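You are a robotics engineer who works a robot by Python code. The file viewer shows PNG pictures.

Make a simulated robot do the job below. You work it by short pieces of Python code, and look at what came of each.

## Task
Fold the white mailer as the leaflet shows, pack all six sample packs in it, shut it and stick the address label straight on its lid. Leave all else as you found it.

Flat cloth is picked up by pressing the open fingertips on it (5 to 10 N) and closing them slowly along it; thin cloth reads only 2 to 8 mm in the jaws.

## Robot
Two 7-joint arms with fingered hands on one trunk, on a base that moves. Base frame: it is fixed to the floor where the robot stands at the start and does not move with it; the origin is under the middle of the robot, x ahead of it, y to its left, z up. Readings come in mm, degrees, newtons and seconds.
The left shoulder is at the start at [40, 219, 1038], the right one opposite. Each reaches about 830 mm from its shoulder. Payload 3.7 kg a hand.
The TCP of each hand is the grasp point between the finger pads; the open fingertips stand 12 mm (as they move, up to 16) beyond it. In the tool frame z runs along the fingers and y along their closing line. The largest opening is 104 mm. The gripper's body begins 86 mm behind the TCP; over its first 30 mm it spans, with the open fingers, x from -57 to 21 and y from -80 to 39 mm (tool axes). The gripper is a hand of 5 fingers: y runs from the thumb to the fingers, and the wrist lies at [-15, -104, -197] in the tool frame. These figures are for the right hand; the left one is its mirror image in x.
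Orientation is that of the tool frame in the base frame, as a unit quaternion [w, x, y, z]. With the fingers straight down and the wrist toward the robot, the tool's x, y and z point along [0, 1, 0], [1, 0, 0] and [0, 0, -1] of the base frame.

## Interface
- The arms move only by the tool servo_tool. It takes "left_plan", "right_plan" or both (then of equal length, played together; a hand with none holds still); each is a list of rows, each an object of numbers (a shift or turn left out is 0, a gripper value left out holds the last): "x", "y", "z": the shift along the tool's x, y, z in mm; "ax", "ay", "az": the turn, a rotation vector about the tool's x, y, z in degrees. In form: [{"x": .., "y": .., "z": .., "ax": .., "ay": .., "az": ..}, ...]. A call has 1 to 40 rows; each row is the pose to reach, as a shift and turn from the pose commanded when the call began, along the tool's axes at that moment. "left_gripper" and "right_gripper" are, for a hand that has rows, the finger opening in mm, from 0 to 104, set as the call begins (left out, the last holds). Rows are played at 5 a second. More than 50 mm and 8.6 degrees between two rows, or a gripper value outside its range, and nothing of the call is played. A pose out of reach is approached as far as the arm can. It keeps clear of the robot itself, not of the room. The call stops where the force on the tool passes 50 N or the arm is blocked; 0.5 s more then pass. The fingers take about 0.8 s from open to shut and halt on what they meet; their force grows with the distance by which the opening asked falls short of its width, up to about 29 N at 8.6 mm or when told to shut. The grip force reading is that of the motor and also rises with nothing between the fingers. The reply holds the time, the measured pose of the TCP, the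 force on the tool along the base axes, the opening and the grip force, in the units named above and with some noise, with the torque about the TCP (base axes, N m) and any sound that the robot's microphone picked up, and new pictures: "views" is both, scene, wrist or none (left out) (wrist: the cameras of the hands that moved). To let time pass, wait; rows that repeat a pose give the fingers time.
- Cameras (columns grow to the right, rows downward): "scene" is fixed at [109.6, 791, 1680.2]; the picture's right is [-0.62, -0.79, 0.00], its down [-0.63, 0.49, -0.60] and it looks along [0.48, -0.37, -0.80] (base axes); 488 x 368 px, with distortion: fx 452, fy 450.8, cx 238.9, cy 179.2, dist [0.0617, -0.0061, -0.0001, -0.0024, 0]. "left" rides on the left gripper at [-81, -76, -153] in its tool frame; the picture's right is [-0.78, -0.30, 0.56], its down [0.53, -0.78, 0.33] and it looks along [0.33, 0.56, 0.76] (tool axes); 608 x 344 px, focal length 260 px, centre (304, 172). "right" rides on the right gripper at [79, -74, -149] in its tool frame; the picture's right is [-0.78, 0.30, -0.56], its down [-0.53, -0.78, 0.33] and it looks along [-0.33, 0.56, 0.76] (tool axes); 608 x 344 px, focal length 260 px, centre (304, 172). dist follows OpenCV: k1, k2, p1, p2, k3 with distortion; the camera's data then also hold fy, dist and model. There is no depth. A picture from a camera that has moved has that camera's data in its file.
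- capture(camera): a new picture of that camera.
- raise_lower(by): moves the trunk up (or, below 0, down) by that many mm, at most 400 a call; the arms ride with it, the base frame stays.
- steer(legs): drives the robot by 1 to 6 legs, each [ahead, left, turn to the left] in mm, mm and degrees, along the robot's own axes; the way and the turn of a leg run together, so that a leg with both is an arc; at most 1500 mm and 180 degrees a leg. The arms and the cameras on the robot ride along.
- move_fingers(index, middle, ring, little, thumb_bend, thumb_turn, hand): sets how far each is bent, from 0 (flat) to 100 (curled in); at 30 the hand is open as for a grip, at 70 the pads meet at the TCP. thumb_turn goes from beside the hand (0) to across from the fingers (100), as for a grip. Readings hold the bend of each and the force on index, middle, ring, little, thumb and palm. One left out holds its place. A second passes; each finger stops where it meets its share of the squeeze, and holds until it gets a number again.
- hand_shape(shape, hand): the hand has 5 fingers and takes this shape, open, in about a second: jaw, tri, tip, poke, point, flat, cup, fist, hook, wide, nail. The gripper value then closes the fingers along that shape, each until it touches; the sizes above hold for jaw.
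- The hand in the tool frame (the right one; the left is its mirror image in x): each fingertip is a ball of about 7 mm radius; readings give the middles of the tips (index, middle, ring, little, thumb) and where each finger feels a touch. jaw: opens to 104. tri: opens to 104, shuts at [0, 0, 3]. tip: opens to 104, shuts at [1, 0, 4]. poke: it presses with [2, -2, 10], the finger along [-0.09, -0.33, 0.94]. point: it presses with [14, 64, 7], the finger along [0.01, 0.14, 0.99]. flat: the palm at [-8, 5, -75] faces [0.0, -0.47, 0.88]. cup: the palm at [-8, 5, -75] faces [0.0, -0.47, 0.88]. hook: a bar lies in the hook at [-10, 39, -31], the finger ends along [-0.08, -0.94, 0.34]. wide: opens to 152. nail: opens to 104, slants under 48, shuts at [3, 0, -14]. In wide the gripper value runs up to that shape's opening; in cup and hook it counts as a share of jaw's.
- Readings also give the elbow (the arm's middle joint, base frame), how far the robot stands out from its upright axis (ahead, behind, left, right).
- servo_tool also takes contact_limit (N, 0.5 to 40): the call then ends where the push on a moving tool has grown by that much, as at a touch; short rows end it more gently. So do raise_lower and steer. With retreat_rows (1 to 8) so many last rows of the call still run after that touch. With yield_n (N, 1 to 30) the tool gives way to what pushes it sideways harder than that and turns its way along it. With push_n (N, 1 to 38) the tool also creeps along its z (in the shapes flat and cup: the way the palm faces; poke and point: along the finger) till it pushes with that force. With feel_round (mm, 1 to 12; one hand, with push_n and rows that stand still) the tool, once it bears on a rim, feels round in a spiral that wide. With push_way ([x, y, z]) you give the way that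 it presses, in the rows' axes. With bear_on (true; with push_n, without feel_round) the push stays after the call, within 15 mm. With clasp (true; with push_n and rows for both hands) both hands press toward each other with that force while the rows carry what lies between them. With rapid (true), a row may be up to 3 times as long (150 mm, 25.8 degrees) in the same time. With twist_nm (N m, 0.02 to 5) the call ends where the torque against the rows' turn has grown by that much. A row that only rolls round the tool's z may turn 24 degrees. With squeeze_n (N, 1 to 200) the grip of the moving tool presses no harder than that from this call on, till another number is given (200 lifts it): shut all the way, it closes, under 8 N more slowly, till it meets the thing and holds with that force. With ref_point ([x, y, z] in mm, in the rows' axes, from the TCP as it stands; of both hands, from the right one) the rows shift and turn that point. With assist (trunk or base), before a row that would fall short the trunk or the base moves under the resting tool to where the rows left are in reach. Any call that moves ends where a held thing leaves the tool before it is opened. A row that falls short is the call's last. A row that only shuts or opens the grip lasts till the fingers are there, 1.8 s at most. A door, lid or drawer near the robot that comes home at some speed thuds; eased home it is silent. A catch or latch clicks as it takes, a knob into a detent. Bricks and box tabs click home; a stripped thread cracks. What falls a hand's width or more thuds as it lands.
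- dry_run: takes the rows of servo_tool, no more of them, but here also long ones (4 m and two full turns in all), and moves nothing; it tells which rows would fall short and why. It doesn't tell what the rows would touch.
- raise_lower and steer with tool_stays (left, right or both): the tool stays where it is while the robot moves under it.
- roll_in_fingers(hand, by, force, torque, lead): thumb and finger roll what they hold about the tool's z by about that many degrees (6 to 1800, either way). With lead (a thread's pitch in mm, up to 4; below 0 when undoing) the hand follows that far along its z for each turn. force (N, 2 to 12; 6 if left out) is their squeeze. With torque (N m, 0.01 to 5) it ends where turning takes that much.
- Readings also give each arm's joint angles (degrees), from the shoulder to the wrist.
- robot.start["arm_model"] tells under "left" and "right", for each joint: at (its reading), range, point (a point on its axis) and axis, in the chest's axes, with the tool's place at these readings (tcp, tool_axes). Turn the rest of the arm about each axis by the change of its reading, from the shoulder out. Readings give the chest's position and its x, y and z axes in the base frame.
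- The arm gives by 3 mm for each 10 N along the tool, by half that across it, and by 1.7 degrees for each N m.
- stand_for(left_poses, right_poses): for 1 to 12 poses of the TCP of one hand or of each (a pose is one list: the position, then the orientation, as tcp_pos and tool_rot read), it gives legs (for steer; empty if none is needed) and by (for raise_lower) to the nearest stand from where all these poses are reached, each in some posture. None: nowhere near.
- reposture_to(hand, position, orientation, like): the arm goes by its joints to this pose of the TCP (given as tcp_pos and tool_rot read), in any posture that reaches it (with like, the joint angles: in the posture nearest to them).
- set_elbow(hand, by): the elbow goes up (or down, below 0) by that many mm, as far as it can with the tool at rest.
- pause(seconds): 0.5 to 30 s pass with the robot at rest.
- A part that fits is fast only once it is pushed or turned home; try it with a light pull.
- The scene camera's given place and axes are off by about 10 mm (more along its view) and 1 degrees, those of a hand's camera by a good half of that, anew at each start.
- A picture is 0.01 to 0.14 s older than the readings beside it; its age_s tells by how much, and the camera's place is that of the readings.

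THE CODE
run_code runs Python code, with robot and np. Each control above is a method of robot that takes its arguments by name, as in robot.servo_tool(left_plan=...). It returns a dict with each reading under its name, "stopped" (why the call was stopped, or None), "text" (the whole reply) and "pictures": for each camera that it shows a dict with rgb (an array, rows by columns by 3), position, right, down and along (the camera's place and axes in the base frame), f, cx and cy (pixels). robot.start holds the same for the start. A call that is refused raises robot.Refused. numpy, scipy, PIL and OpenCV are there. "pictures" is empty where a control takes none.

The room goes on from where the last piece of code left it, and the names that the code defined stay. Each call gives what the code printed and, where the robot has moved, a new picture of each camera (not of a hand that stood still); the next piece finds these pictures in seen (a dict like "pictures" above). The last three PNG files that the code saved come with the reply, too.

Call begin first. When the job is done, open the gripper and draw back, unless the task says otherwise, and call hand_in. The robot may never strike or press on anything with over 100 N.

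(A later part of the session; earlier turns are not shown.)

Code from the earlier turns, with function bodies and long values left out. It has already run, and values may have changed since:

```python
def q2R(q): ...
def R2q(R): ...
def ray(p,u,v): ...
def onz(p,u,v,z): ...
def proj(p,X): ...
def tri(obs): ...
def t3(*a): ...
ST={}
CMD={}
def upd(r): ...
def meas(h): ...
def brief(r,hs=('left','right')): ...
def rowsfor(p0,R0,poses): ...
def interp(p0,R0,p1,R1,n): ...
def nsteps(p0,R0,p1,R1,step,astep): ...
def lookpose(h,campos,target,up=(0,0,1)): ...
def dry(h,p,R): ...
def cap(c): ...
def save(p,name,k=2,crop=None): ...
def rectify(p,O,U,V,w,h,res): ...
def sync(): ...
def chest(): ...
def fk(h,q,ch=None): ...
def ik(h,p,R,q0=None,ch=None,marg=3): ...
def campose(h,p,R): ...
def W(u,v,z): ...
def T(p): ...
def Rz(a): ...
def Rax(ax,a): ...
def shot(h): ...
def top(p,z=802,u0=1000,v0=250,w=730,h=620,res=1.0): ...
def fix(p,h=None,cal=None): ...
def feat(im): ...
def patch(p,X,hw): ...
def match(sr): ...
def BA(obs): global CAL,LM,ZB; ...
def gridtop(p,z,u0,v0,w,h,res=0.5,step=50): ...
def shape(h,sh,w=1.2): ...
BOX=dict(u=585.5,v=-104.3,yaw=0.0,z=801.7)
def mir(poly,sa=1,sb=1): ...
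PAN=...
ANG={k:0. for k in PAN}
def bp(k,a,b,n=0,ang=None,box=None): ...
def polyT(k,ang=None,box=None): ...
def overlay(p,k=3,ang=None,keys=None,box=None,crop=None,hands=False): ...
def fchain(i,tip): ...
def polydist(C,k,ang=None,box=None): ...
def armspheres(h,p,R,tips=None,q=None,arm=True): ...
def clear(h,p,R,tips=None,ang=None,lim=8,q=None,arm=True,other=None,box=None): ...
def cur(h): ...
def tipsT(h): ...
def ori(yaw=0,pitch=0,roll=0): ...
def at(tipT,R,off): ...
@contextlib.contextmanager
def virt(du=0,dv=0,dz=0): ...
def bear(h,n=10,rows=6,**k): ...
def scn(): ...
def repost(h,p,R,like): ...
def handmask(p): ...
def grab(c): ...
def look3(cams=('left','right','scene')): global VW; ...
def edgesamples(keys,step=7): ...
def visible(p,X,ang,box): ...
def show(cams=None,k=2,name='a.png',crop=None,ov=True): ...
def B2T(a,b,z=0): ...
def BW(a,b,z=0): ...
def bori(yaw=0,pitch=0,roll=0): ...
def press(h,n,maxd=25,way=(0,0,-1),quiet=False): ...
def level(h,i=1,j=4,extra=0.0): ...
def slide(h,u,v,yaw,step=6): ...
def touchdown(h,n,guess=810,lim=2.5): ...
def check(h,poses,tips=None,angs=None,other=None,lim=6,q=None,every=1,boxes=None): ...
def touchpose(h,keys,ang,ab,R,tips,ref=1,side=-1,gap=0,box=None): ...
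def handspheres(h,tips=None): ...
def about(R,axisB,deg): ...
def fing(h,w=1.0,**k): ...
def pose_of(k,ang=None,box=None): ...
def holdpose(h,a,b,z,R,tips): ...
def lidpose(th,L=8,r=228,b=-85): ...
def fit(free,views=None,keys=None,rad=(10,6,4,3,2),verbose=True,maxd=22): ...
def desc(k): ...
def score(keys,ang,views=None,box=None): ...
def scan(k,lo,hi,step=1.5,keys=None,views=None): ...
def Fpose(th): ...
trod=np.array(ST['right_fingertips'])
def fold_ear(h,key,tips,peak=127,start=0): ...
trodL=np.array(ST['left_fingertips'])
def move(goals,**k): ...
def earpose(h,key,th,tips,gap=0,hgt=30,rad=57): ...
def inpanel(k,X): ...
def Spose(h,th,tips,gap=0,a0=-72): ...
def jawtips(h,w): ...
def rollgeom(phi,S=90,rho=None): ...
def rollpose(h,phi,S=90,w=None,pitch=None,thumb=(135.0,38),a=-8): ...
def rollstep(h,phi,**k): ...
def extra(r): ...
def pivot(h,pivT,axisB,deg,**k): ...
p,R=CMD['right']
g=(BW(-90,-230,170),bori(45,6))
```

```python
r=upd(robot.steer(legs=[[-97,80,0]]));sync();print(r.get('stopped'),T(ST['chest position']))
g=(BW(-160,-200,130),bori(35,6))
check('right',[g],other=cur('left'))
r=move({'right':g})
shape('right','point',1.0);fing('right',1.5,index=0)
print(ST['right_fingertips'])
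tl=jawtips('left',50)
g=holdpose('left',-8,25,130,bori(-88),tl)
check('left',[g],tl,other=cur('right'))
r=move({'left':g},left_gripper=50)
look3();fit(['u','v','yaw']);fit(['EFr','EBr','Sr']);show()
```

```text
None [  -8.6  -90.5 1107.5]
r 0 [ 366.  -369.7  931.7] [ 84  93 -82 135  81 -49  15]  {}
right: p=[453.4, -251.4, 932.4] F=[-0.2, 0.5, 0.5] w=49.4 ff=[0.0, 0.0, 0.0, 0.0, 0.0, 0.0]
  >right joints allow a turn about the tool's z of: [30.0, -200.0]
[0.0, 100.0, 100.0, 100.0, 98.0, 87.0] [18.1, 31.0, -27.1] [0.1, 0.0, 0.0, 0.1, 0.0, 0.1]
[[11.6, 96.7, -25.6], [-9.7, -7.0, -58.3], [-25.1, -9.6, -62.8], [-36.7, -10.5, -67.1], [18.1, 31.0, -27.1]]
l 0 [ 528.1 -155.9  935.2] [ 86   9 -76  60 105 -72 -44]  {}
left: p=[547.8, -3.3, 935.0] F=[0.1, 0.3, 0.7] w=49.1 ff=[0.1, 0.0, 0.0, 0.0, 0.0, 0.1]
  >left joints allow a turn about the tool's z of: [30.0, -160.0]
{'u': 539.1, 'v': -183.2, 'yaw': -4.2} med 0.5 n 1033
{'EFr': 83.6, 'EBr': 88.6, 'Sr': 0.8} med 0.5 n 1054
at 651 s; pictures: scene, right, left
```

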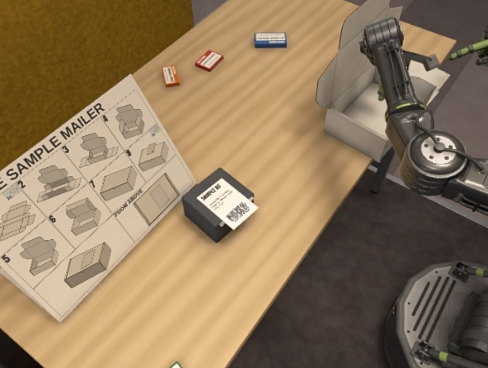

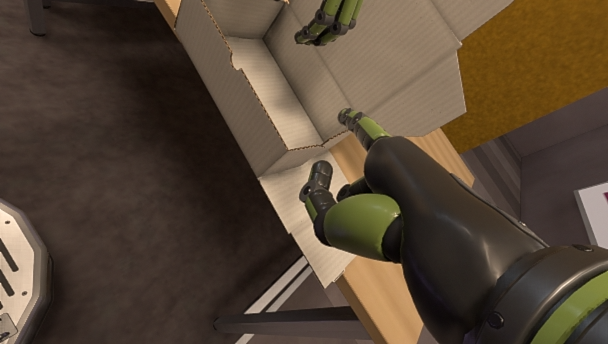

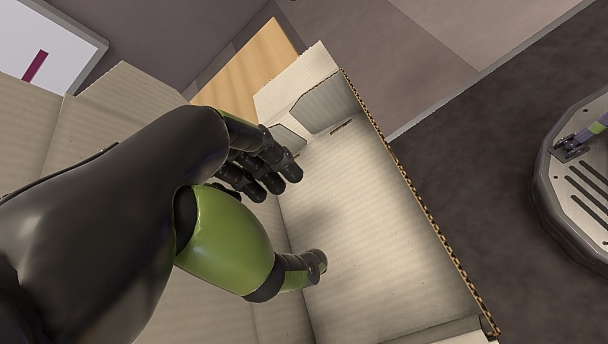

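```python
g=holdpose('left',-8,25,30,bori(-88),tl)
r=move({'left':g},step=20,quiet=True)
touchdown('left',8,guess=811)
level('left')
press('left',20)
pz,an,nm=Spose('right',0,trod,gap=8)
pre=(pz[0]+W(-30,0,0),pz[1]);pre0=(pre[0]+W(-25,0,110),pz[1])
check('right',[pre0,pre,pz],trod,other=cur('left'),lim=10)
r=move({'right':[pre0,pre]},step=20)
print(tipsT('right'))
look3();fit(['u','v','yaw']);show()
```

```text
touch True [810.7 811.2 815.  827.3 811.7]
left press 5.1 F [-1.2 -0.2  7.2] [0.0, 3.6, 0.1, 0.1, 3.9, 0.0] z 814.8
level 0.6 [-0.2 -0.6 10.3] [0.0, 0.0, 0.0, 0.0, 9.8, 0.0] [812.3 812.6 816.9 829.3 812.3]
left press 3.9 F [-0.4  0.  17.2] [0.1, 0.1, 0.0, 0.1, 17.2, 0.0] z 814.6
r 0 [ 307.7 -390.3  847.3] [ 120  104 -136  141   49  -49   41] SHORT 23 5 {}
r 1 [ 332.7 -390.3  737.3] [  95   82 -143  133   -2  -43   92]  {}
r 2 [ 362.7 -390.3  737.3] [  96   77 -142  129    2  -41   93]  {'Sr': (7.4, 'index2')}
  [right off by 145.3 mm 9.7 deg]
right: p=[426.1, -273.1, 882.3] F=[0.3, -0.3, 0.8] w=51.3 ff=[0.0, 0.0, 0.0, 0.1, 0.0, 0.0]
  >right hand out of reach, approached as far as the arm can: row 4 (row 4: joint 4 at its end (1 is at the shoulder); short by 9.0 mm and 2.0 degrees)
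  >right joints allow a turn about the tool's z of: [0.0, -220.0]
[[ 417.9 -341.4  918.1]
 [ 323.2 -394.5  939.5]
 [ 324.9 -410.1  943.6]
 [ 327.1 -421.6  947.8]
 [ 353.2 -355.6  913.2]]
{'u': 538.9, 'v': -184.8, 'yaw': -4.1} med 0.41 n 716
at 662 s; pictures: scene, right, left
```

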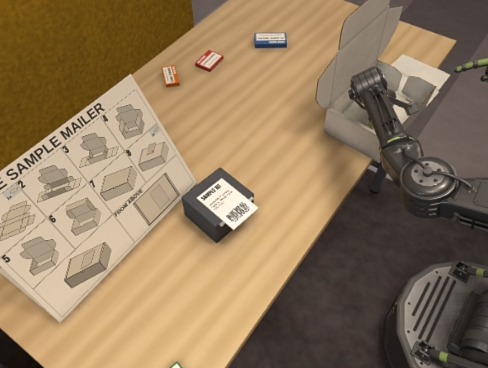

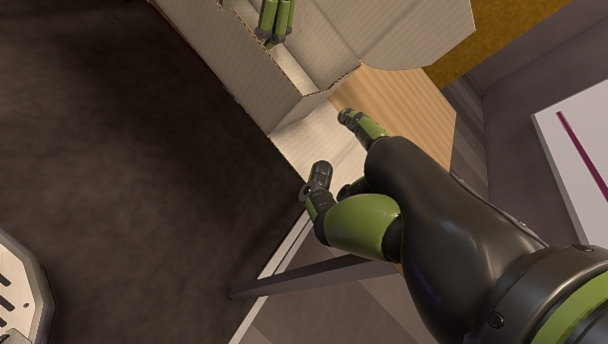

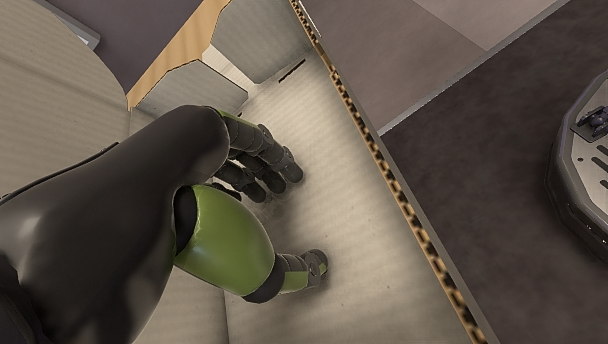

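```python
level('left',extra=-1.2);press('left',20)
pz,an,nm=Spose('right',0,trod,gap=8)
pre=(pz[0]+W(-36,0,0),pz[1]);pre0=(pre[0]+W(0,0,70),pz[1])
check('right',[pre0,pre,pz],trod,other=cur('left'),lim=12)
r=move({'right':[pre0,pre]},step=15)
print(tipsT('right'),ST['right_joint angles'])
look3();fit(['u','v','yaw']);show()
```

```text
level 0.0 [-1.   1.4 16.6] [0.0, 0.0, 0.0, 0.1, 16.9, 0.0] [810.7 810.5 815.3 827.8 811.4]
left press 1.4 F [-1.5  1.1 18. ] [0.7, 0.4, 0.1, 0.0, 17.1, 0.0] z 814.1
r 0 [ 326.8 -392.   807.3] [  71   94 -103  141   22  -44   69] SHORT 3 1 {}
r 1 [ 326.8 -392.   737.3] [  61   86 -108  134    1  -43   85]  {}
r 2 [ 362.8 -392.   737.3] [  65   82 -107  128    8  -42   81]  {'Sr': (7.4, 'index2')}
right: p=[424.4, -285.6, 737.5] F=[-0.2, 0.5, 0.2] w=51.3 ff=[0.1, 0.1, 0.0, 0.0, 0.0, 0.1]
  >right joints allow a turn about the tool's z of: [110.0, -20.0]
[[ 418.5 -367.6  772.5]
 [ 316.5 -404.1  794.8]
 [ 315.6 -419.8  799. ]
 [ 315.9 -431.5  803.1]
 [ 352.3 -370.8  768.1]] [57.7, 86.3, -104.4, 133.3, 0.9, -41.6, 84.6]
{'u': 541.3, 'v': -183.9, 'yaw': -4.9} med 0.48 n 566
at 667 s; pictures: scene, right
```

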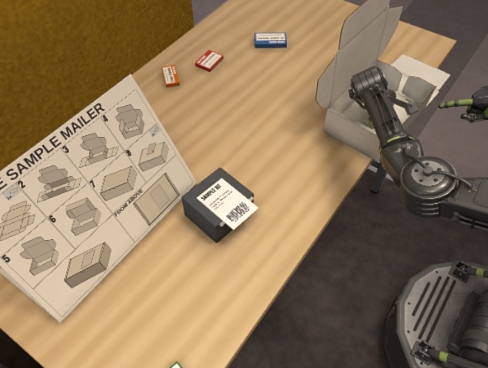

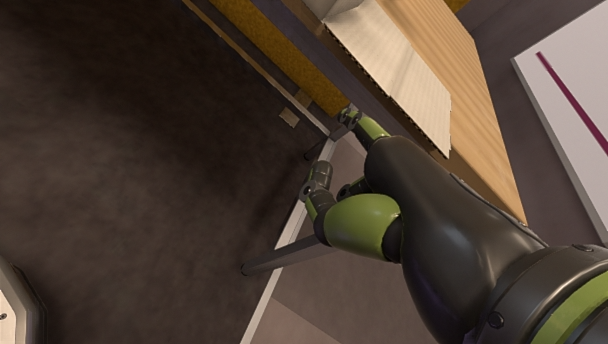

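```python
level('left',extra=-2.2);press('left',20)
BOX.update(u=539.7,v=-184.3,yaw=-4.3)
pz,an,nm=Spose('right',0,trod,gap=8)
r=move({'right':pz},step=8,contact_limit=4,quiet=True);print(r.get('stopped'),tipsT('right')[0])
for th in (0,8,16,25,35,45):
    pz,an,nm=Spose('right',th,trod)
    r=move({'right':pz},step=6,astep=3,quiet=True);print(th,T(r['right_ft_force']),r['right_finger forces'][0],T(r['left_ft_force']),r.get('stopped'))
ANG['Sr']=42
look3();fit(['u','v','yaw']);scan('Sr',10,70);show()
```

```text
level -1.1 [-1.7  1.1 16.8] [8.9, 0.4, 0.1, 0.0, 6.9, 0.0] [811.  810.9 815.3 827.7 812.2]
left press 1.3 F [-1.2 -0.2 17.9] [0.9, 6.8, 0.0, 0.1, 9.9, 0.0] z 814.8
None [ 451.6 -364.7  769.9]
0 [-0.  -0.1 -0.1] 0.7 [-0.7  0.  18.2] None
8 [-1.  -0.5 -1.3] 1.7 [-0.9  1.2 17.1] None
16 [-1.4 -0.5 -1.4] 2.4 [-0.7  0.4 17.7] None
25 [-2.5 -0.4 -1.6] 2.9 [-0.3  0.5 16.8] None
35 [-0.2 -0.6 -1. ] 1.7 [-0.4 -0.3 18.1] None
45 [-0.6 -1.5 -0.7] 1.9 [ 0.1  0.4 17.4] None
{'u': 543.6, 'v': -183.5, 'yaw': -3.1} med 0.46 n 653
Sr -> 47.5 [(47.5, 1895), (56.5, 1124), (68.5, 843)]
at 678 s; pictures: scene, right
```

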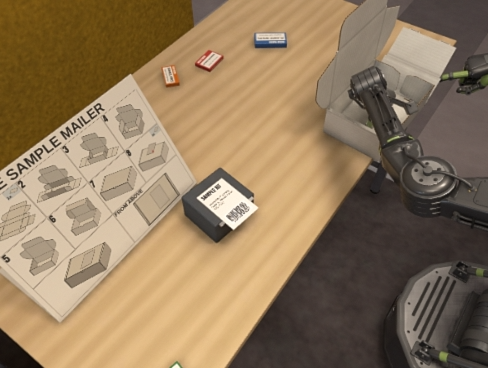

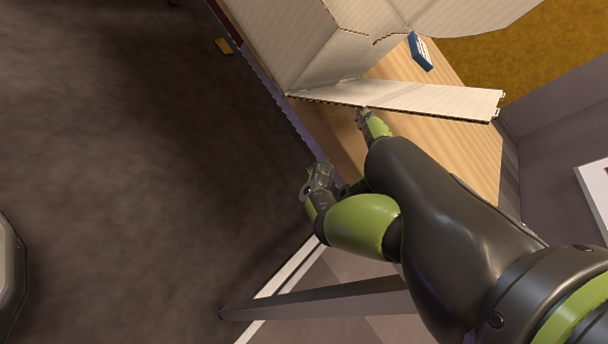

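```python
fit(['u','v','yaw','Sr','Rr']);
for th in (52,60,68,75,82,87,90):
    pz,an,nm=Spose('right',th,trod)
    r=move({'right':pz},step=5,astep=3,quiet=True,contact_limit=7);print(th,T(r['right_ft_force']),r['right_finger forces'][0],T(r['left_ft_force']),r.get('stopped'))
    if r.get('stopped'): break
ANG['Sr']=th
look3();fit(['u','v','yaw']);scan('Sr',60,95);show()
```

```text
{'u': 543.5, 'v': -183.6, 'yaw': -3.2, 'Sr': 48.0, 'Rr': -0.9} med 0.45 n 758
52 [-1.1 -1.9 -1.9] 1.9 [ 1.8 -0.3 17.2] None
60 [ 0.2 -2.  -2.3] 2.0 [ 0.5 -0.5 17. ] None
68 [ 0.3 -1.4 -0.4] 1.9 [ 1.1 -0.8 17.5] None
75 [ 0.5 -1.9 -0.5] 1.8 [ 1.9 -1.  18.2] None
82 [ 0.4 -2.3 -1. ] 1.8 [ 1.3 -0.3 18.7] None
87 [ 1.  -0.4 -0.4] 1.0 [ 1.4 -0.9 17.6] None
90 [-1.7 -4.4  0.7] 4.5 [ 2.3 -1.3 18.6] None
{'u': 543.9, 'v': -181.5, 'yaw': -2.9} med 0.49 n 527
Sr -> 90.0 [(90.0, 1126), (69.0, 172)]
at 686 s; pictures: scene, right
```

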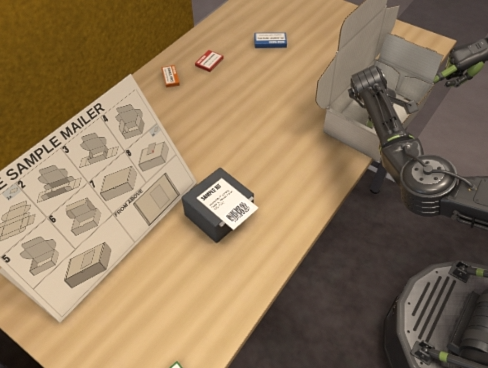

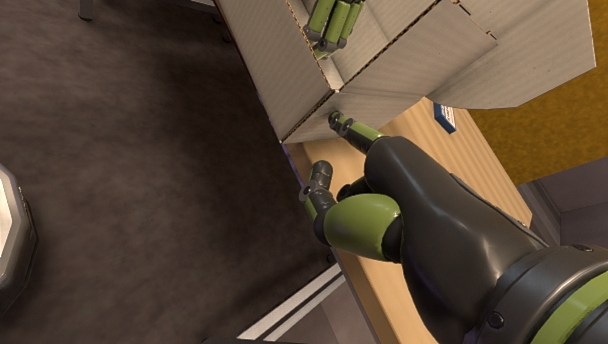

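```python
for th in (80,68,55,48):
    pz,an,nm=Spose('right',th,trod,gap=2)
    r=move({'right':pz},step=8,astep=4,quiet=True)
print(r['right_finger forces'])
p,R=CMD['right']
wp=[(p+W(-30,-25,0),R),(p+W(-30,-60,120),R)]
ANG['Sr']=58
check('right',wp,trod,other=cur('left'),lim=12)
r=move({'right':wp},step=20)
look3();fit(['u','v','yaw']);scan('Sr',40,90);fit(['u','v','yaw','Sr','Rr']);show()
with virt(95,-80,0):
    for ph,S,w,pit in ((0,45,75,41),(0,60,75,41),(20,90,75,41),(80,90,75,41),(120,90,None,None),(180,90,None,None)):
        pz,w,pit,an=rollpose('right',ph,S,w,pit)
        check('right',[pz],jawtips('right',w),[an],other=armspheres('left',*holdpose('left',-6,68,9,bori(-88),tl),tl))
```

```text
[0.0, 0.1, 0.0, 0.0, 0.1, 0.0]
r 0 [ 360.  -439.   805.2] [ 67  96 -93 122  80 -24  -4]  {}
r 1 [ 360.  -474.   925.2] [ 77 104 -79 122 104 -46 -17]  {}
right: p=[477.7, -353.4, 923.5] F=[0.0, 0.2, 0.6] w=50.8 ff=[0.0, 0.1, 0.0, 0.1, 0.1, 0.1]
  >right joints allow a turn about the tool's z of: [150.0, -180.0]
{'u': 542.8, 'v': -184.7, 'yaw': -2.9} med 0.46 n 838
Sr -> 58.0 [(58.0, 2484), (50.5, 1192), (46.0, 766)]
{'u': 542.9, 'v': -183.1, 'yaw': -2.9, 'Sr': 52.6, 'Rr': 7.8} med 0.49 n 791
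r 0 [ 521.2 -452.5  871. ] [  55   67  -70   76  161  -77 -102]  {'Ir': (-8.6, 'index2')}
r 0 [ 522.6 -424.1  895.7] [ 59  68 -71  82 161 -72 -98]  {'Ir': (-8.3, 'middle2')}
r 0 [ 527.3 -332.7  918.6] [ 65  64 -75  94 159 -57 -91]  {'Ir': (0.2, 'index3')}
r 0 [ 529.6 -287.5  880.2] [ 59  57 -73  94 154 -51 -91]  {'EFr': (-3.3, 'thumb3'), 'Sr': (2.2, 'thumb3'), 'Ir': (0.2, 'middle3')}
r 0 [ 529.7 -285.5  856.5] [ 66  55 -76  98 127 -50 -66]  {'EFr': (-4.6, 'thumb3'), 'Sr': (0.9, 'thumb3'), 'Ir': (0.3, 'index3')}
r 0 [ 528.7 -305.   841.9] [ 77  47 -82 101  99 -65 -38]  {'EFr': (-4.8, 'thumb3'), 'Sr': (0.6, 'thumb3'), 'Ir': (0.5, 'middle3')}
at 693 s; pictures: scene, right
```

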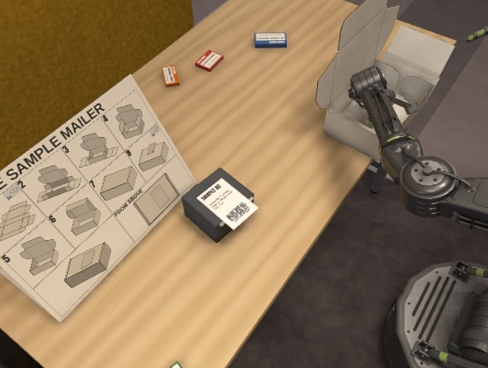

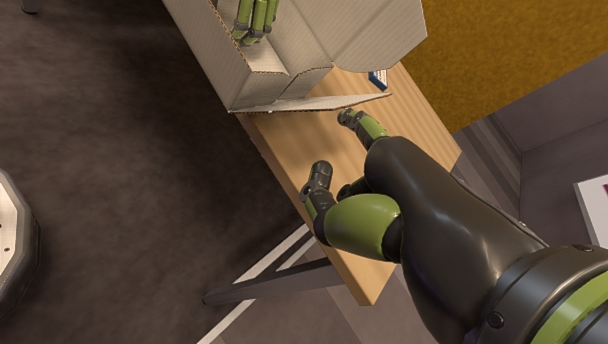

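```python
p,R=CMD['left']
r=move({'left':(p+[0,0,12],R)},step=4,quiet=True)
r=move({'left':holdpose('left',-8,50,125,bori(-88),tl)},step=25,quiet=True)
shape('right','jaw',1.0)
pz,w,pit,an=rollpose('right',0,42,75,41)
up=(pz[0]+W(-60,-50,60),pz[1])
check('right',[up],jawtips('right',75),other=cur('left'),lim=15)
r=move({'right':up},right_gripper=75)
r=upd(robot.steer(legs=[[95,-105,0]],tool_stays='both'));sync();print(r.get('stopped'),T(ST['chest position']));brief(r,['left','right'])
print(ST['left_joint angles'],ST['right_joint angles'])
look3();fit(['u','v','yaw']);scan('Sr',40,90);fit(['u','v','yaw','Sr','Rr']);show()
```

```text
r 0 [ 460.9 -507.4  925.3] [  74   56  -79   29  161 -111 -105]  {}
right: p=[584.9, -358.6, 927.3] F=[0.1, -0.8, -0.3] w=77.6 ff=[0.0, 0.0, 0.1, 0.0, 0.0, 0.1]
  >right joints allow a turn about the tool's z of: [240.0, 0.0]
None [  86.1 -197.6 1103.9]
left: p=[547.1, 21.2, 932.6] F=[0.5, 0.3, 0.0] w=50.8 ff=[0.0, 0.0, 0.0, 0.0, 0.1, 0.2]
right: p=[583.4, -358.2, 928.6] F=[0.1, 0.1, 1.1] w=77.6 ff=[0.0, 0.0, 0.0, 0.0, 0.0, 0.1]
[80.6, 38.5, -72.4, 98.9, 104.5, -71.2, -33.8] [50.4, 82.5, -62.9, 89.3, 165.0, -78.5, -100.4]
{'u': 541.3, 'v': -181.9, 'yaw': -2.6} med 0.49 n 983
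Sr -> 55.0 [(55.0, 935), (73.0, 326), (41.5, 261)]
{'u': 541.3, 'v': -182.0, 'yaw': -2.6, 'Sr': 57.8, 'Rr': -2.5} med 0.49 n 1000
at 705 s; pictures: scene, right, left
```

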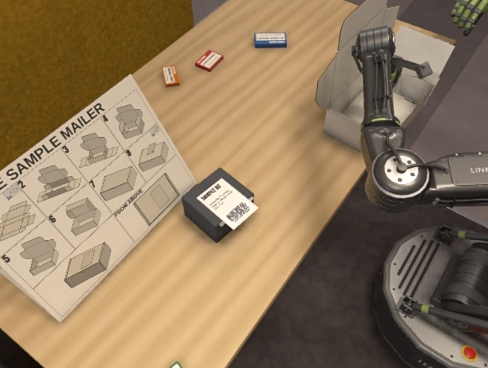

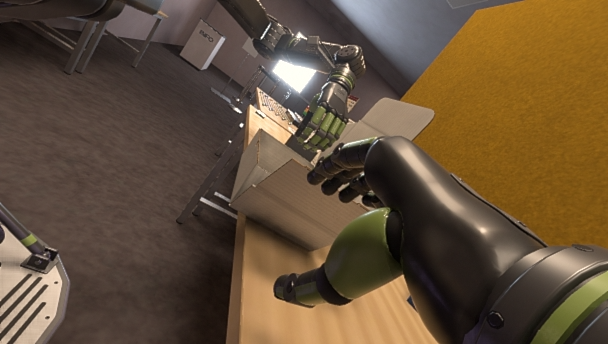

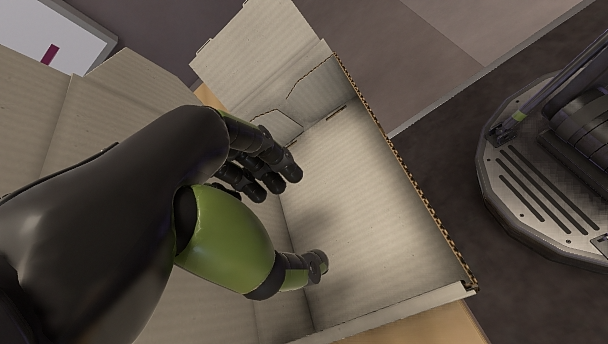

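```python
ANG.update(Sr=57,Rr=0,Ir=0)
g0=holdpose('left',-6,66,110,bori(-88),tl);g=holdpose('left',-6,66,30,bori(-88),tl)
check('left',[g0,g],tl,other=cur('right'))
r=move({'left':[g0,g]},step=20,quiet=True)
touchdown('left',8,guess=811)
level('left',extra=-1.2)
press('left',19)
tr=jawtips('right',75)
pz,w,pit,an=rollpose('right',0,43,75,41)
mid=(pz[0]+W(0,-35,35),pz[1])
check('right',[mid,pz],tr,other=cur('left'),lim=15)
seq=[(0,60),(5,68),(10,75),(15,83),(20,90),(32,90),(44,90),(56,90),(68,90),(80,90)]
ps=[rollpose('right',ph,S,75,41) for ph,S in seq]
check('right',[pz]+[x[0] for x in ps],tr,[ANG]+[x[3] for x in ps],other=cur('left'),lim=5)
```

```text
l 0 [ 532.8 -115.7  915.2] [ 78  41 -73  99 104 -70 -37]  {}
l 1 [ 532.8 -115.7  835.2] [ 70  41 -76  98  99 -63 -42]  {'Sl': (3.9, 'thumb1'), 'Rl': (-3.2, 'thumb1'), 'Il': (-3.2, 'thumb1')}
touch True [810.8 811.2 815.2 827.5 811.7]
left press 3.9 F [ 0.5 -2.9  7. ] [5.7, 0.4, 0.0, 0.0, 4.6, 0.0] z 814.4
level -0.6 [0.2 1.  5.2] [0.9, 4.4, 0.0, 0.1, 0.5, 0.0] [810.2 810.8 814.8 827.1 810.9]
left press 5.5 F [-0.9  1.9 16.2] [12.0, 3.0, 0.0, 0.0, 0.7, 0.0] z 814.4
r 0 [ 520.8 -489.7  902.2] [ 54  69 -64  76 159 -80 -98]  {}
r 1 [ 520.8 -454.7  867.2] [  51   66  -65   79  158  -74 -101]  {}
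r 0 [ 520.8 -454.7  867.2] [  51   66  -64   79  158  -74 -101]  {}
r 1 [ 522.3 -423.   895.7] [ 53  66 -64  86 157 -68 -95]  {'Ir': (-8.3, 'middle2')}
r 2 [ 523.3 -400.9  907.9] [ 55  65 -64  89 156 -65 -92]  {'Ir': (-6.4, 'middle2')}
r 3 [ 524.3 -379.3  915.3] [ 56  64 -64  92 155 -62 -89]  {'Ir': (-3.5, 'middle2')}
r 4 [ 525.4 -354.3  919.2] [ 57  62 -65  94 153 -58 -87]  {'Ir': (-0.2, 'middle2')}
r 5 [ 526.5 -331.6  918.6] [ 58  60 -66  96 151 -54 -85]  {'Ir': (0.2, 'index3')}
r 6 [ 527.  -319.7  915. ] [ 58  59 -67  96 151 -53 -84]  {'Ir': (0.1, 'middle3')}
r 7 [ 527.5 -308.9  909. ] [ 58  58 -67  97 150 -51 -84]  {'Ir': (0.1, 'middle3')}
r 8 [ 527.9 -299.4  901. ] [ 57  56 -68  96 149 -50 -85]  {'Ir': (0.1, 'middle3')}
r 9 [ 528.3 -291.8  891.3] [ 56  55 -68  96 149 -49 -86]  {'EFr': (2.1, 'thumb3'), 'Ir': (0.1, 'index3')}
r 10 [ 528.5 -286.3  880.2] [ 55  54 -69  95 148 -48 -87]  {'EFr': (-3.3, 'thumb3'), 'Sr': (2.2, 'thumb3'), 'Ir': (0.2, 'index3')}
at 713 s; pictures: scene, left
```

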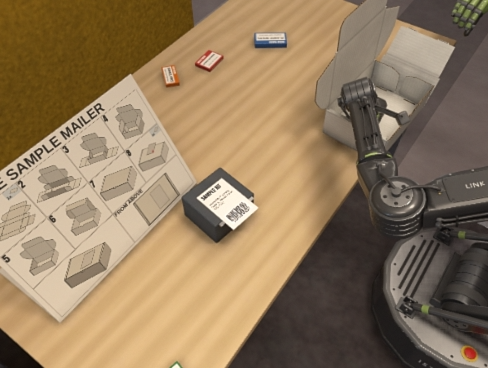

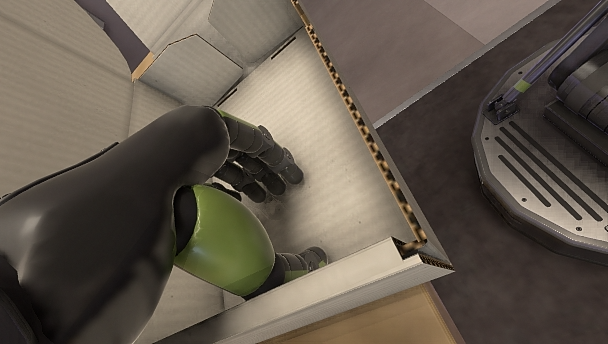

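```python
r=move({'right':[mid,pz]},step=15,quiet=True);print(T(r['right_ft_force']),r['right_finger forces'])
look3();fit(['u','v','yaw'],keys=[k for k in PAN if k not in('Sr','Rr','Ir')])
for ph,S in seq:
    r=rollstep('right',ph,S=S,w=75,pitch=41)
    if r.get('stopped'): break
ANG.update(Sr=90,Rr=ph/2,Ir=ph/2)
look3();fit(['u','v','yaw','Sr','Rr','Ir']);show()
```

```text
[ 0.1  0.1 -0.4] [0.0, 0.0, 0.1, 0.1, 0.0, 0.0]
{'u': 542.1, 'v': -182.5, 'yaw': -2.9} med 0.52 n 684
0 w 75 77.6 [-0.  -0.1 -0.4] [0.0, 0.2, 0.1, 0.1, 0.0, 0.0] None []
5 w 75 78.0 [-0.2  0.1  0.1] [0.0, 0.3, 0.0, 0.0, 0.1, 0.1] None []
10 w 75 77.7 [-1.  -0.8 -0.1] [0.0, 0.4, 0.0, 0.0, 0.1, 0.0] None []
15 w 75 76.7 [-0.  -0.1  0.7] [0.2, 0.3, 0.0, 0.0, 0.0, 0.0] None []
20 w 75 77.5 [-1.1 -1.5 -1. ] [1.4, 0.0, 0.1, 0.0, 0.0, 0.0] None []
32 w 75 77.9 [-0.5 -1.5  1. ] [2.0, 0.0, 0.0, 0.0, 0.0, 0.0] None []
44 w 75 77.6 [-0.5 -0.9  1.9] [0.0, 1.9, 0.0, 0.0, 0.0, 0.1] None []
56 w 75 77.6 [-0.7 -1.7  1.2] [0.1, 2.3, 0.0, 0.0, 0.1, 0.0] None []
68 w 75 77.8 [-0.3 -1.8  1.9] [0.0, 2.1, 0.0, 0.0, 0.0, 0.0] None []
80 w 75 77.9 [ 0.5 -0.6  1.3] [0.1, 2.0, 0.0, 0.0, 0.0, 0.0] None []
{'u': 542.4, 'v': -182.9, 'yaw': -2.8, 'Sr': 92.6, 'Rr': 58.2, 'Ir': 18.0} med 0.47 n 844
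at 740 s; pictures: scene, right
```

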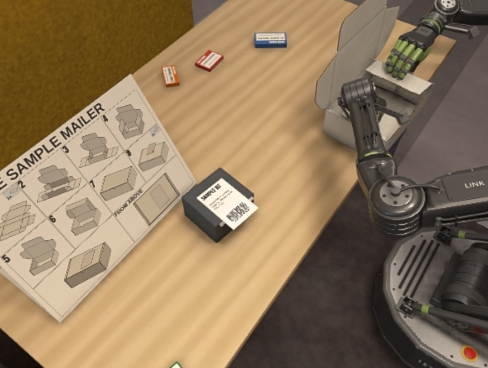

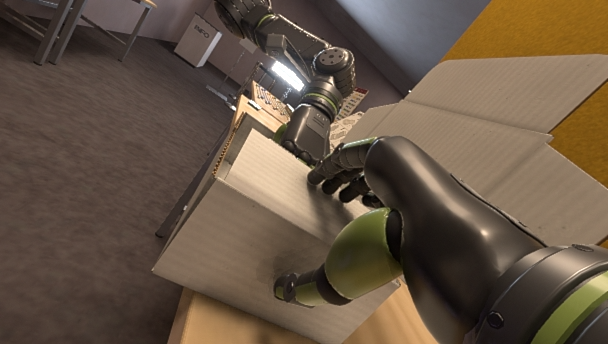

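View /workdir/runs/start0/a.png

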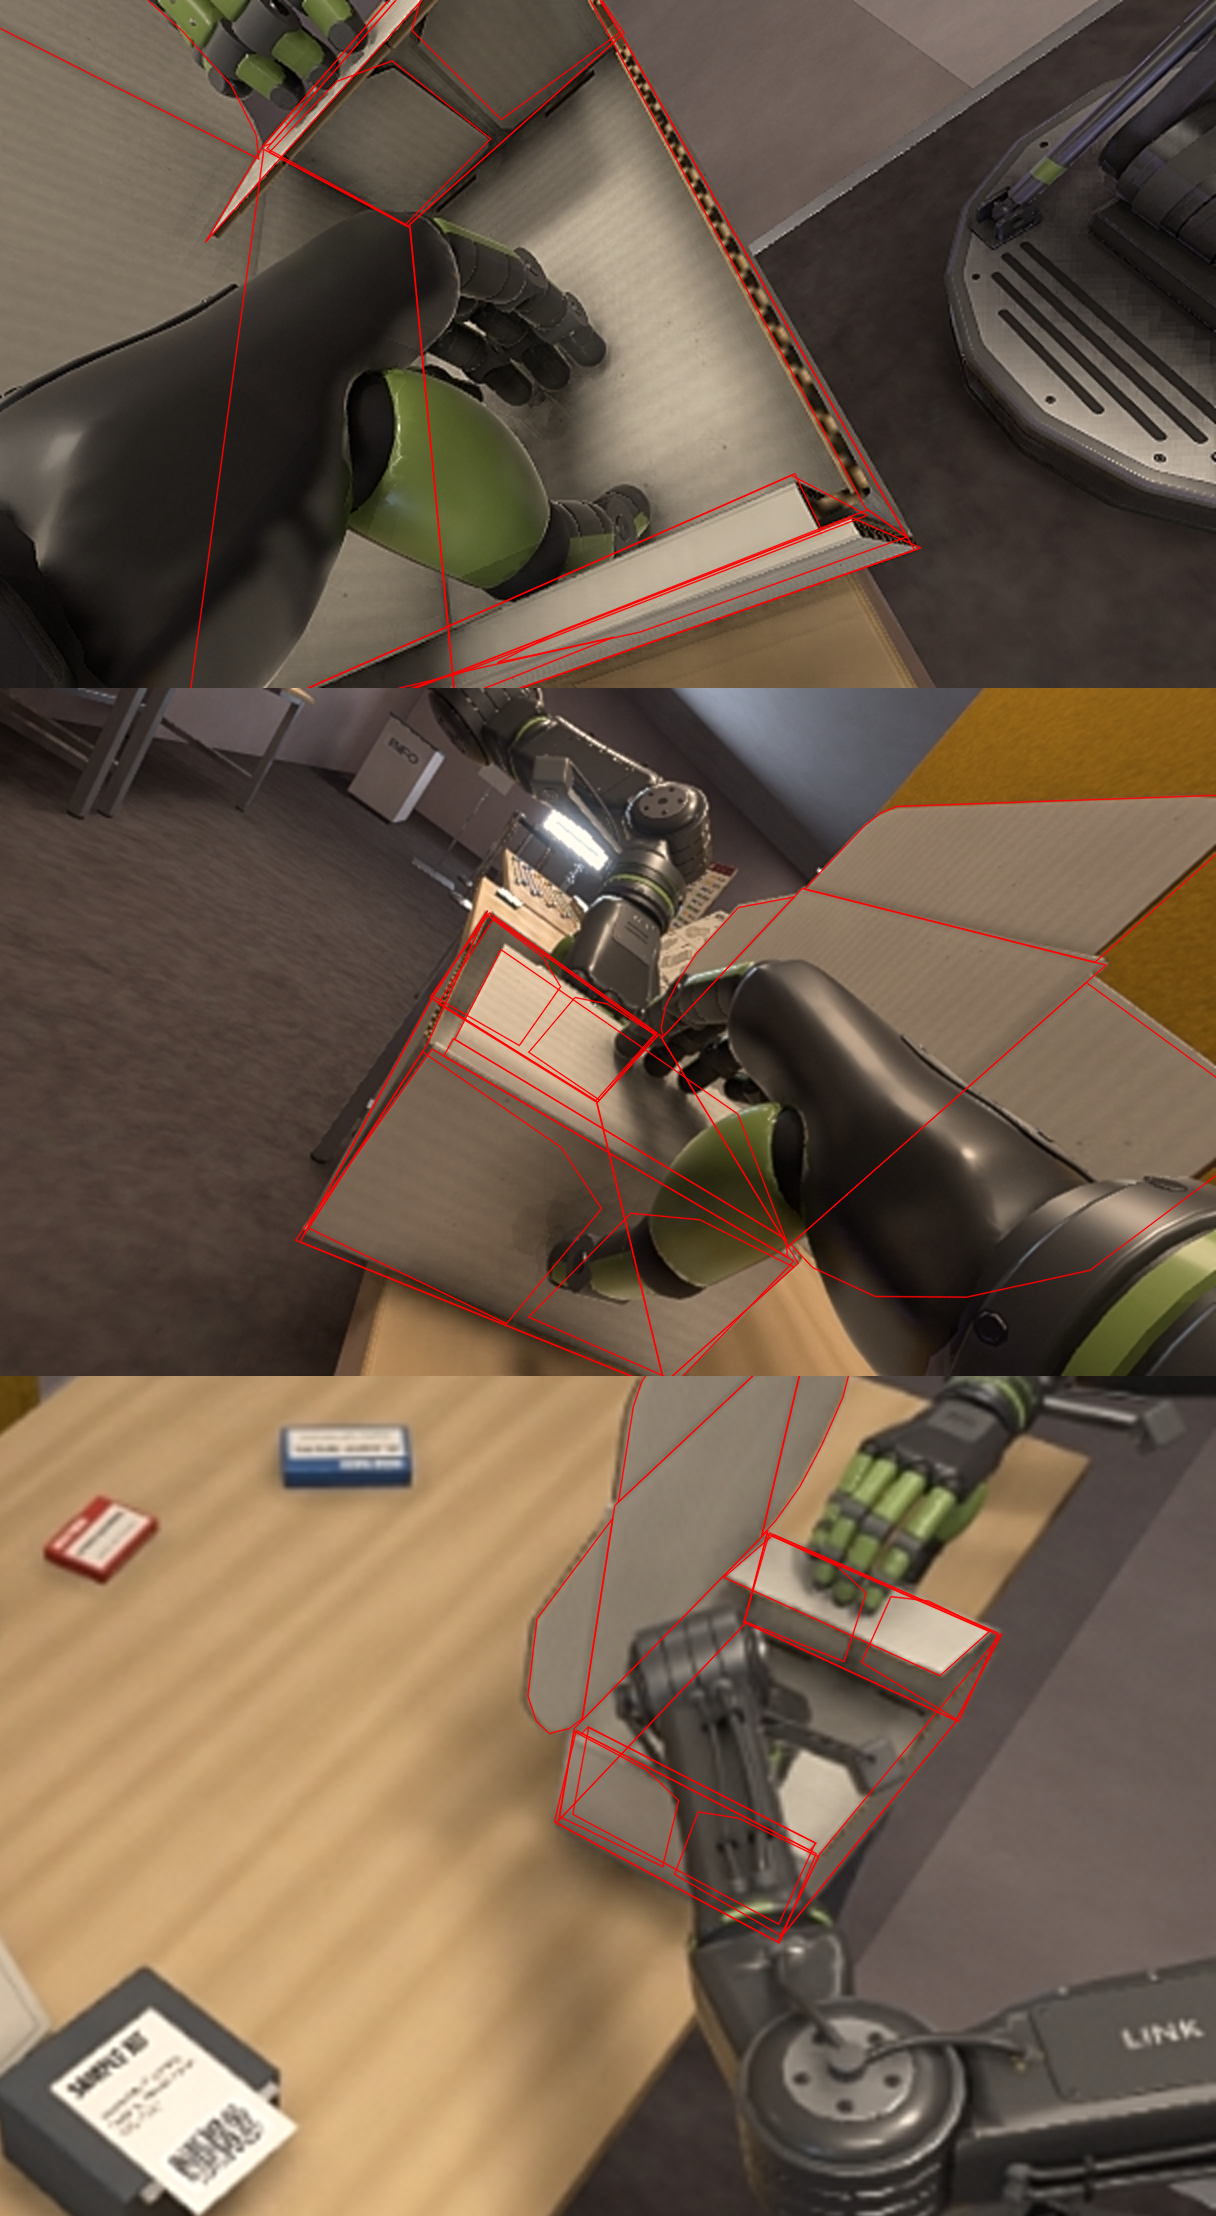

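```python
for ph in (90,100,110,120,130,140,150):
    r=rollstep('right',ph)
    if r.get('stopped'): break
ANG.update(Sr=90,Rr=min(90,ph/2+10),Ir=ph-min(90,ph/2+10))
look3();fit(['u','v','yaw','Sr','Rr','Ir']);show()
```

```text
90 w 75.5 76.9 [-0.3 -0.9  2.3] [0.7, 1.4, 0.0, 0.1, 0.1, 0.0] None []
100 w 70.2 63.1 [-0.7  0.4  1.4] [0.8, 0.5, 0.5, 0.1, 1.4, 0.0] None []
110 w 64.4 65.1 [-0.1  0.3  2. ] [0.8, 0.6, 0.7, 0.1, 0.0, 0.0] None []
120 w 58.1 52.8 [ 0.5 -1.2  0.9] [1.3, 0.3, 0.0, 0.0, 1.5, 0.1] None []
130 w 50.5 46.1 [-1.   0.4  1.4] [1.3, 1.0, 0.0, 0.0, 0.1, 0.0] None []
140 w 42.6 40.7 [1.3 0.6 0.5] [1.5, 0.6, 0.0, 0.0, 0.8, 0.0] None []
150 w 34.6 31.1 [ 0.2 -0.4  2.1] [2.0, 0.7, 0.0, 0.1, 3.8, 0.0] None []
{'u': 543.3, 'v': -182.5, 'yaw': -3.3, 'Sr': 91.4, 'Rr': 107.0, 'Ir': 43.0} med 0.47 n 655
at 750 s; pictures: scene, right
```

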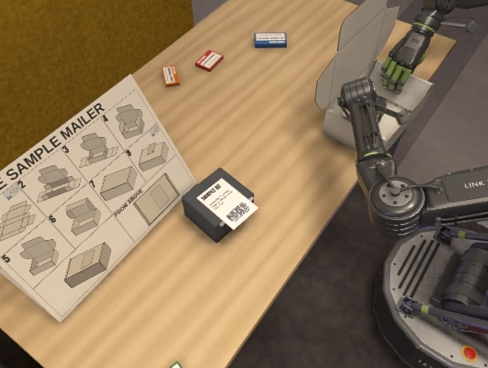

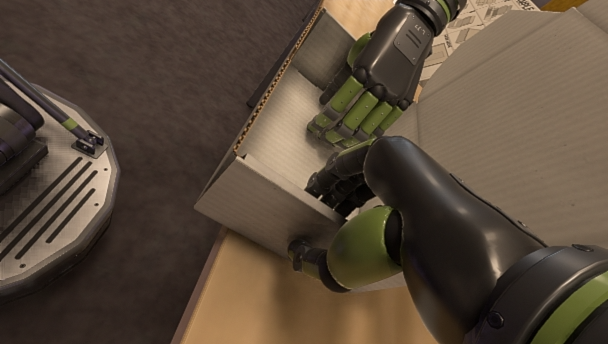

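```python
for ph in (158,165,172,180):
    r=rollstep('right',ph)
    if r.get('stopped'): break
print(extra(r))
look3();show(ov=False)
```

```text
158 w 28.2 28.2 [0.3 2.  0.7] [1.5, 0.4, 0.0, 0.0, 0.7, 0.0] None []
165 w 22.5 23.6 [0.1 1.9 0.6] [3.4, 1.7, 0.0, 0.0, 3.7, 0.1] None []
172 w 16.9 20.6 [-1.   5.1  3.7] [9.6, 5.6, 1.4, 0.0, 11.2, 0.1] None []
180 w 10.5 18.8 [0.7 8.9 2.4] [18.0, 11.3, 3.4, 0.1, 22.2, 0.0] None []
[]
at 755 s; pictures: scene, right
```

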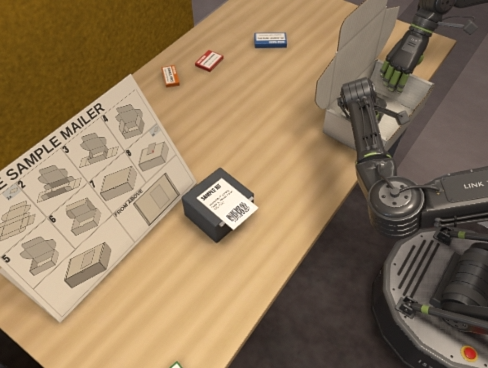

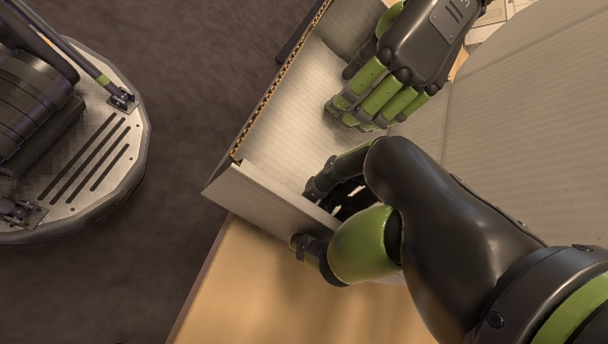

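```python
print(tipsT('right'))
for i in range(2):
    r=pivot('right',tipsT('right')[4],[1,0,0],3.5,astep=1.2,hold=4,right_gripper=6)
print(tipsT('right'))
look3();show(ov=False)
```

```text
[[ 522.3 -282.2  837.2]
 [ 540.6 -281.   838.7]
 [ 556.8 -283.9  841.4]
 [ 572.4 -285.3  853.9]
 [ 527.3 -312.3  842.4]]
3.5 18.4 [0.  7.6 3.7] [17.1, 8.8, 4.6, 0.0, 22.0, 0.1] None []
3.5 17.8 [0.  4.8 2. ] [14.5, 7.1, 3.1, 0.0, 20.4, 0.0] None []
[[ 521.8 -284.5  841.8]
 [ 540.4 -285.3  841.2]
 [ 556.4 -287.4  844.1]
 [ 572.2 -288.9  856.5]
 [ 527.7 -312.9  842.9]]
at 759 s; pictures: scene, right
```

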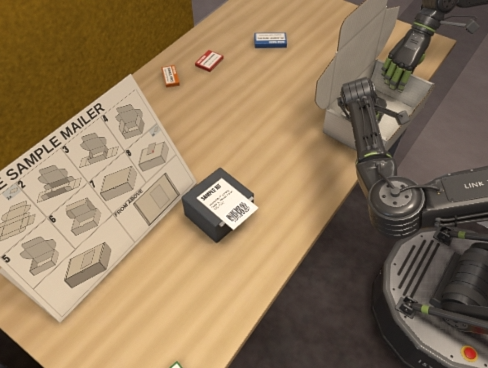

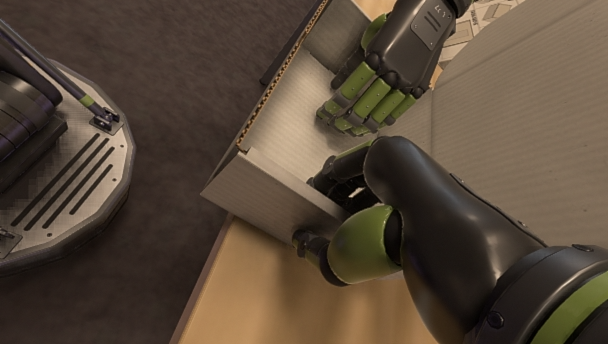

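```python
r=pivot('right',tipsT('right')[4],[1,0,0],3.5,astep=1.2,hold=4,right_gripper=6)
print(tipsT('right'),T(ST['left_ft_force']))
look3();show(ov=False)
```

```text
3.5 10.8 [-0.8 -1.6  1.1] [12.1, 4.2, 1.2, 1.3, 19.8, 0.1] None []
[[ 522.4 -293.6  839.6]
 [ 540.3 -293.4  840. ]
 [ 557.6 -293.6  843.3]
 [ 571.7 -294.5  856.1]
 [ 528.8 -312.1  840.3]] [ 0.6 -2.4 15.3]
at 762 s; pictures: scene, right
```

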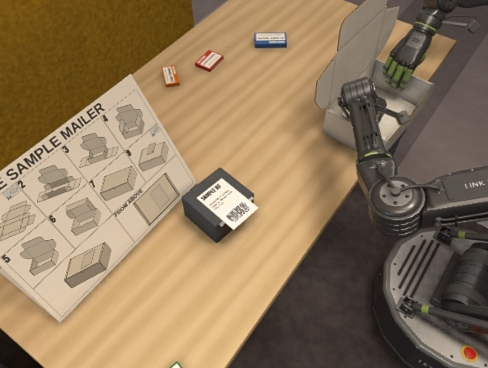

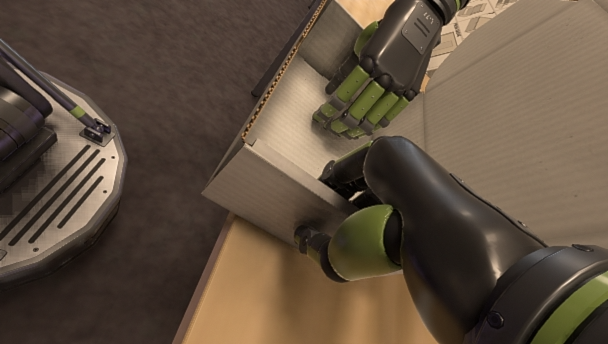

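```python
for i in range(4):
    r=pivot('right',tipsT('right')[4],[1,0,0],-3.5,astep=1.2,hold=3,right_gripper=2)
for w in (12,25,45):
    r=move({'right':(None,None)},hold=6,quiet=True,right_gripper=w);print(w,r['right_width'],r['right_finger forces'],extra(r))
look3();show(ov=False)
```

```text
-3.5 8.1 [-3.6 -0.4  2.2] [16.8, 7.2, 1.7, 1.3, 25.6, 0.1] None []
-3.5 7.6 [ 1.2 -0.5  5. ] [15.4, 5.5, 1.9, 0.6, 24.0, 0.1] None []
-3.5 8.4 [-1.4 -0.2  3.3] [17.0, 7.3, 1.9, 0.8, 24.0, 0.1] None []
-3.5 8.4 [-1.6 -0.3  5.2] [16.7, 7.0, 1.8, 0.4, 24.9, 0.0] None []
  !! heard: click, click
12 11.9 [1.7, 0.8, 0.5, 0.1, 3.1, 0.0] ['heard: click, click']
25 26.2 [0.0, 0.0, 0.0, 0.0, 0.0, 0.1] []
45 46.3 [0.0, 0.0, 0.0, 0.1, 0.1, 0.0] []
at 776 s; pictures: scene, right
```

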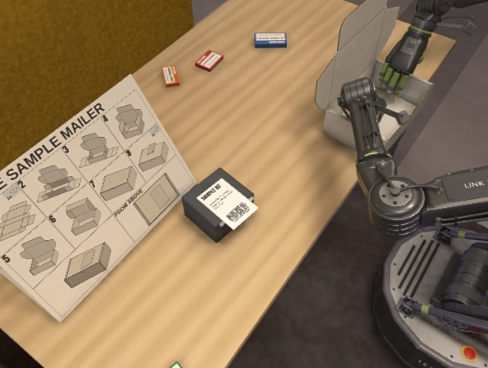

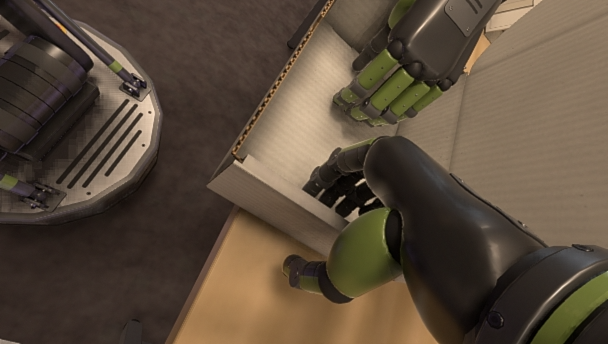

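```python
ANG.update(Sr=91.8,Rr=90,Ir=87.9,EFr=90,EBr=90)
p,R=CMD['left']
r=move({'left':(p+[0,0,12]+W(0,-8,0),R)},step=4,quiet=True)
r=move({'left':[holdpose('left',-8,50,125,bori(-88),tl),(BW(-40,130,170),bori(-70))]},step=25,quiet=True)
print(r['text'])
look3();fit(['u','v','yaw']);show()
for k in('L','T','Dl','Dr','F'): print(k,PAN[k])
```

```text
time_s: 780.8
left_tcp_pos: [506.3, 93.3, 970.8]
left_tool_rot: [0.0, 0.96, 0.281, 0.001]
left_ft_force: [-0.5, 0.2, 0.0]
left_wrist_torque: [-0.04, -0.02, 0.0]
left_width: 50.2
left_finger_force: 0.0
left_shape: jaw
left_bend: [51.0, 51.0, 51.0, 51.0, 51.0, 100.0]
left_finger forces: [0.0, 0.0, 0.0, 0.0, 0.0, 0.0]
left_fingertips: [[-6.3, 31.2, 4.3], [11.4, 32.4, 4.4], [28.0, 33.0, -0.5], [41.5, 34.0, -12.8], [-0.1, -33.3, 3.1]]
left_joint angles: [80.9, 54.7, -66.8, 111.3, 102.0, -71.2, -18.4]
left_elbow: [230.1, 348.5, 1085.0]
right_tcp_pos: [589.8, -143.3, 842.0]
right_tool_rot: [0.011, -0.118, 0.99, -0.078]
right_ft_force: [0.5, -0.1, -1.0]
right_wrist_torque: [0.01, -0.01, 0.01]
right_width: 46.3
right_finger_force: 0.1
right_shape: jaw
right_bend: [53.0, 53.0, 53.0, 53.0, 50.0, 100.0]
right_finger forces: [0.0, 0.1, 0.1, 0.0, 0.0, 0.0]
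right_fingertips: [[5.8, 29.7, 4.0], [-10.4, 29.1, 4.2], [-28.3, 30.3, 0.1], [-42.1, 31.8, -13.0], [-0.1, -31.5, 2.8]]
right_joint angles: [75.7, 42.6, -80.9, 101.5, 93.7, -67.2, -31.8]
right_elbow: [523.6, -488.4, 1049.5]
left joints allow a turn about the tool's z of: [160.0, -200.0]
trunk travel left (down, up): [-343.0, 128.0]
robot x, y, heading: [136.3, -164.7, 16.5]
stands out: [508.0, 375.0, 541.0, 488.0]
chest position: [136.3, -164.3, 1110.1]
chest axes: [[0.9591, 0.283, -0.0023], [-0.283, 0.9591, -0.0001], [0.0021, 0.0008, 1.0]]
{'u': 541.0, 'v': -179.2, 'yaw': -3.2} med 0.47 n 803
L ('B', (163.5, 0), (1, 0), [(163.5, -114.5), (322.5, -114.5), (322.5, 114.5), (163.5, 114.5)])
T ('L', (322.5, 0), (1, 0), [(322.5, -110.5), (382, -110.5), (394, -105), (399.5, -93), (399.5, 93), (394, 105), (382, 110.5), (322.5, 110.5)])
Dl ('L', (0, 114.5), (0, 1), [(165, 114.5), (168, 130), (182, 155), (205, 173), (234, 186.5), (290, 186.5), (314, 114.5)])
Dr ('L', (0, -114.5), (0, -1), [(165, -114.5), (168, -130), (182, -155), (205, -173), (234, -186.5), (290, -186.5), (314, -114.5)])
F ('base', (-81.5, 0), (-1, 0), [(-81.5, -123.5), (-163.5, -123.5), (-163.5, 123.5), (-81.5, 123.5)])
at 781 s; pictures: scene, left
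```

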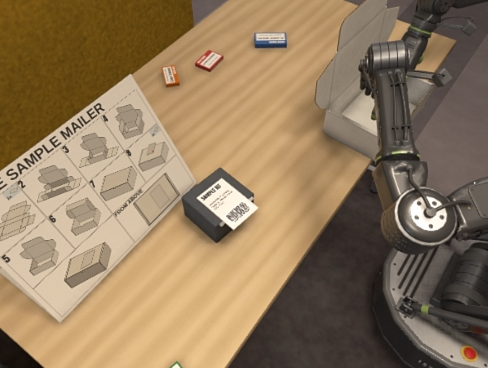

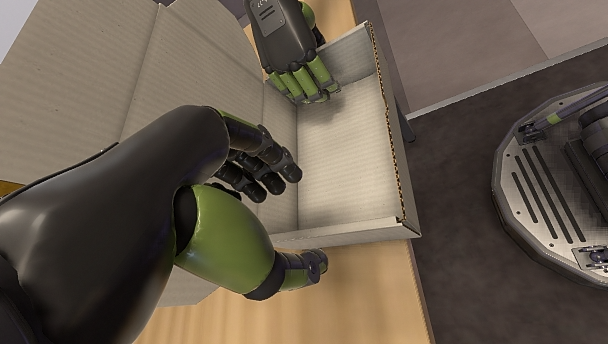

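```python
g=(BW(-8,-122.8,48),bori(90,0))
print(T(CMD['right'][0]),T(g[0]))
r=move({'right':g},step=4,astep=2,quiet=True,right_gripper=30)
r=move({'right':(None,None)},hold=10,quiet=True,right_gripper=0,squeeze_n=10);print(r['right_width'],r['right_finger forces'],T(r['right_ft_force']))
slide('right',592,-180,0)
r=move({'right':(None,None)},hold=6,quiet=True,right_gripper=45,squeeze_n=200)
look3();fit(['u','v','yaw']);show()
```

```text
[ 527.9 -302.8  842.4] [ 526.2 -301.3  849.7]
4.2 [5.6, 2.3, 2.0, 0.5, 10.0, 0.1] [ 0.3 -0.1 -0.3]
None [-0.4  0.2  0.9] [5.5, 2.3, 1.9, 0.6, 9.8, 0.0]
{'u': 598.0, 'v': -182.3, 'yaw': -3.8} med 0.47 n 928
at 791 s; pictures: scene, right
```

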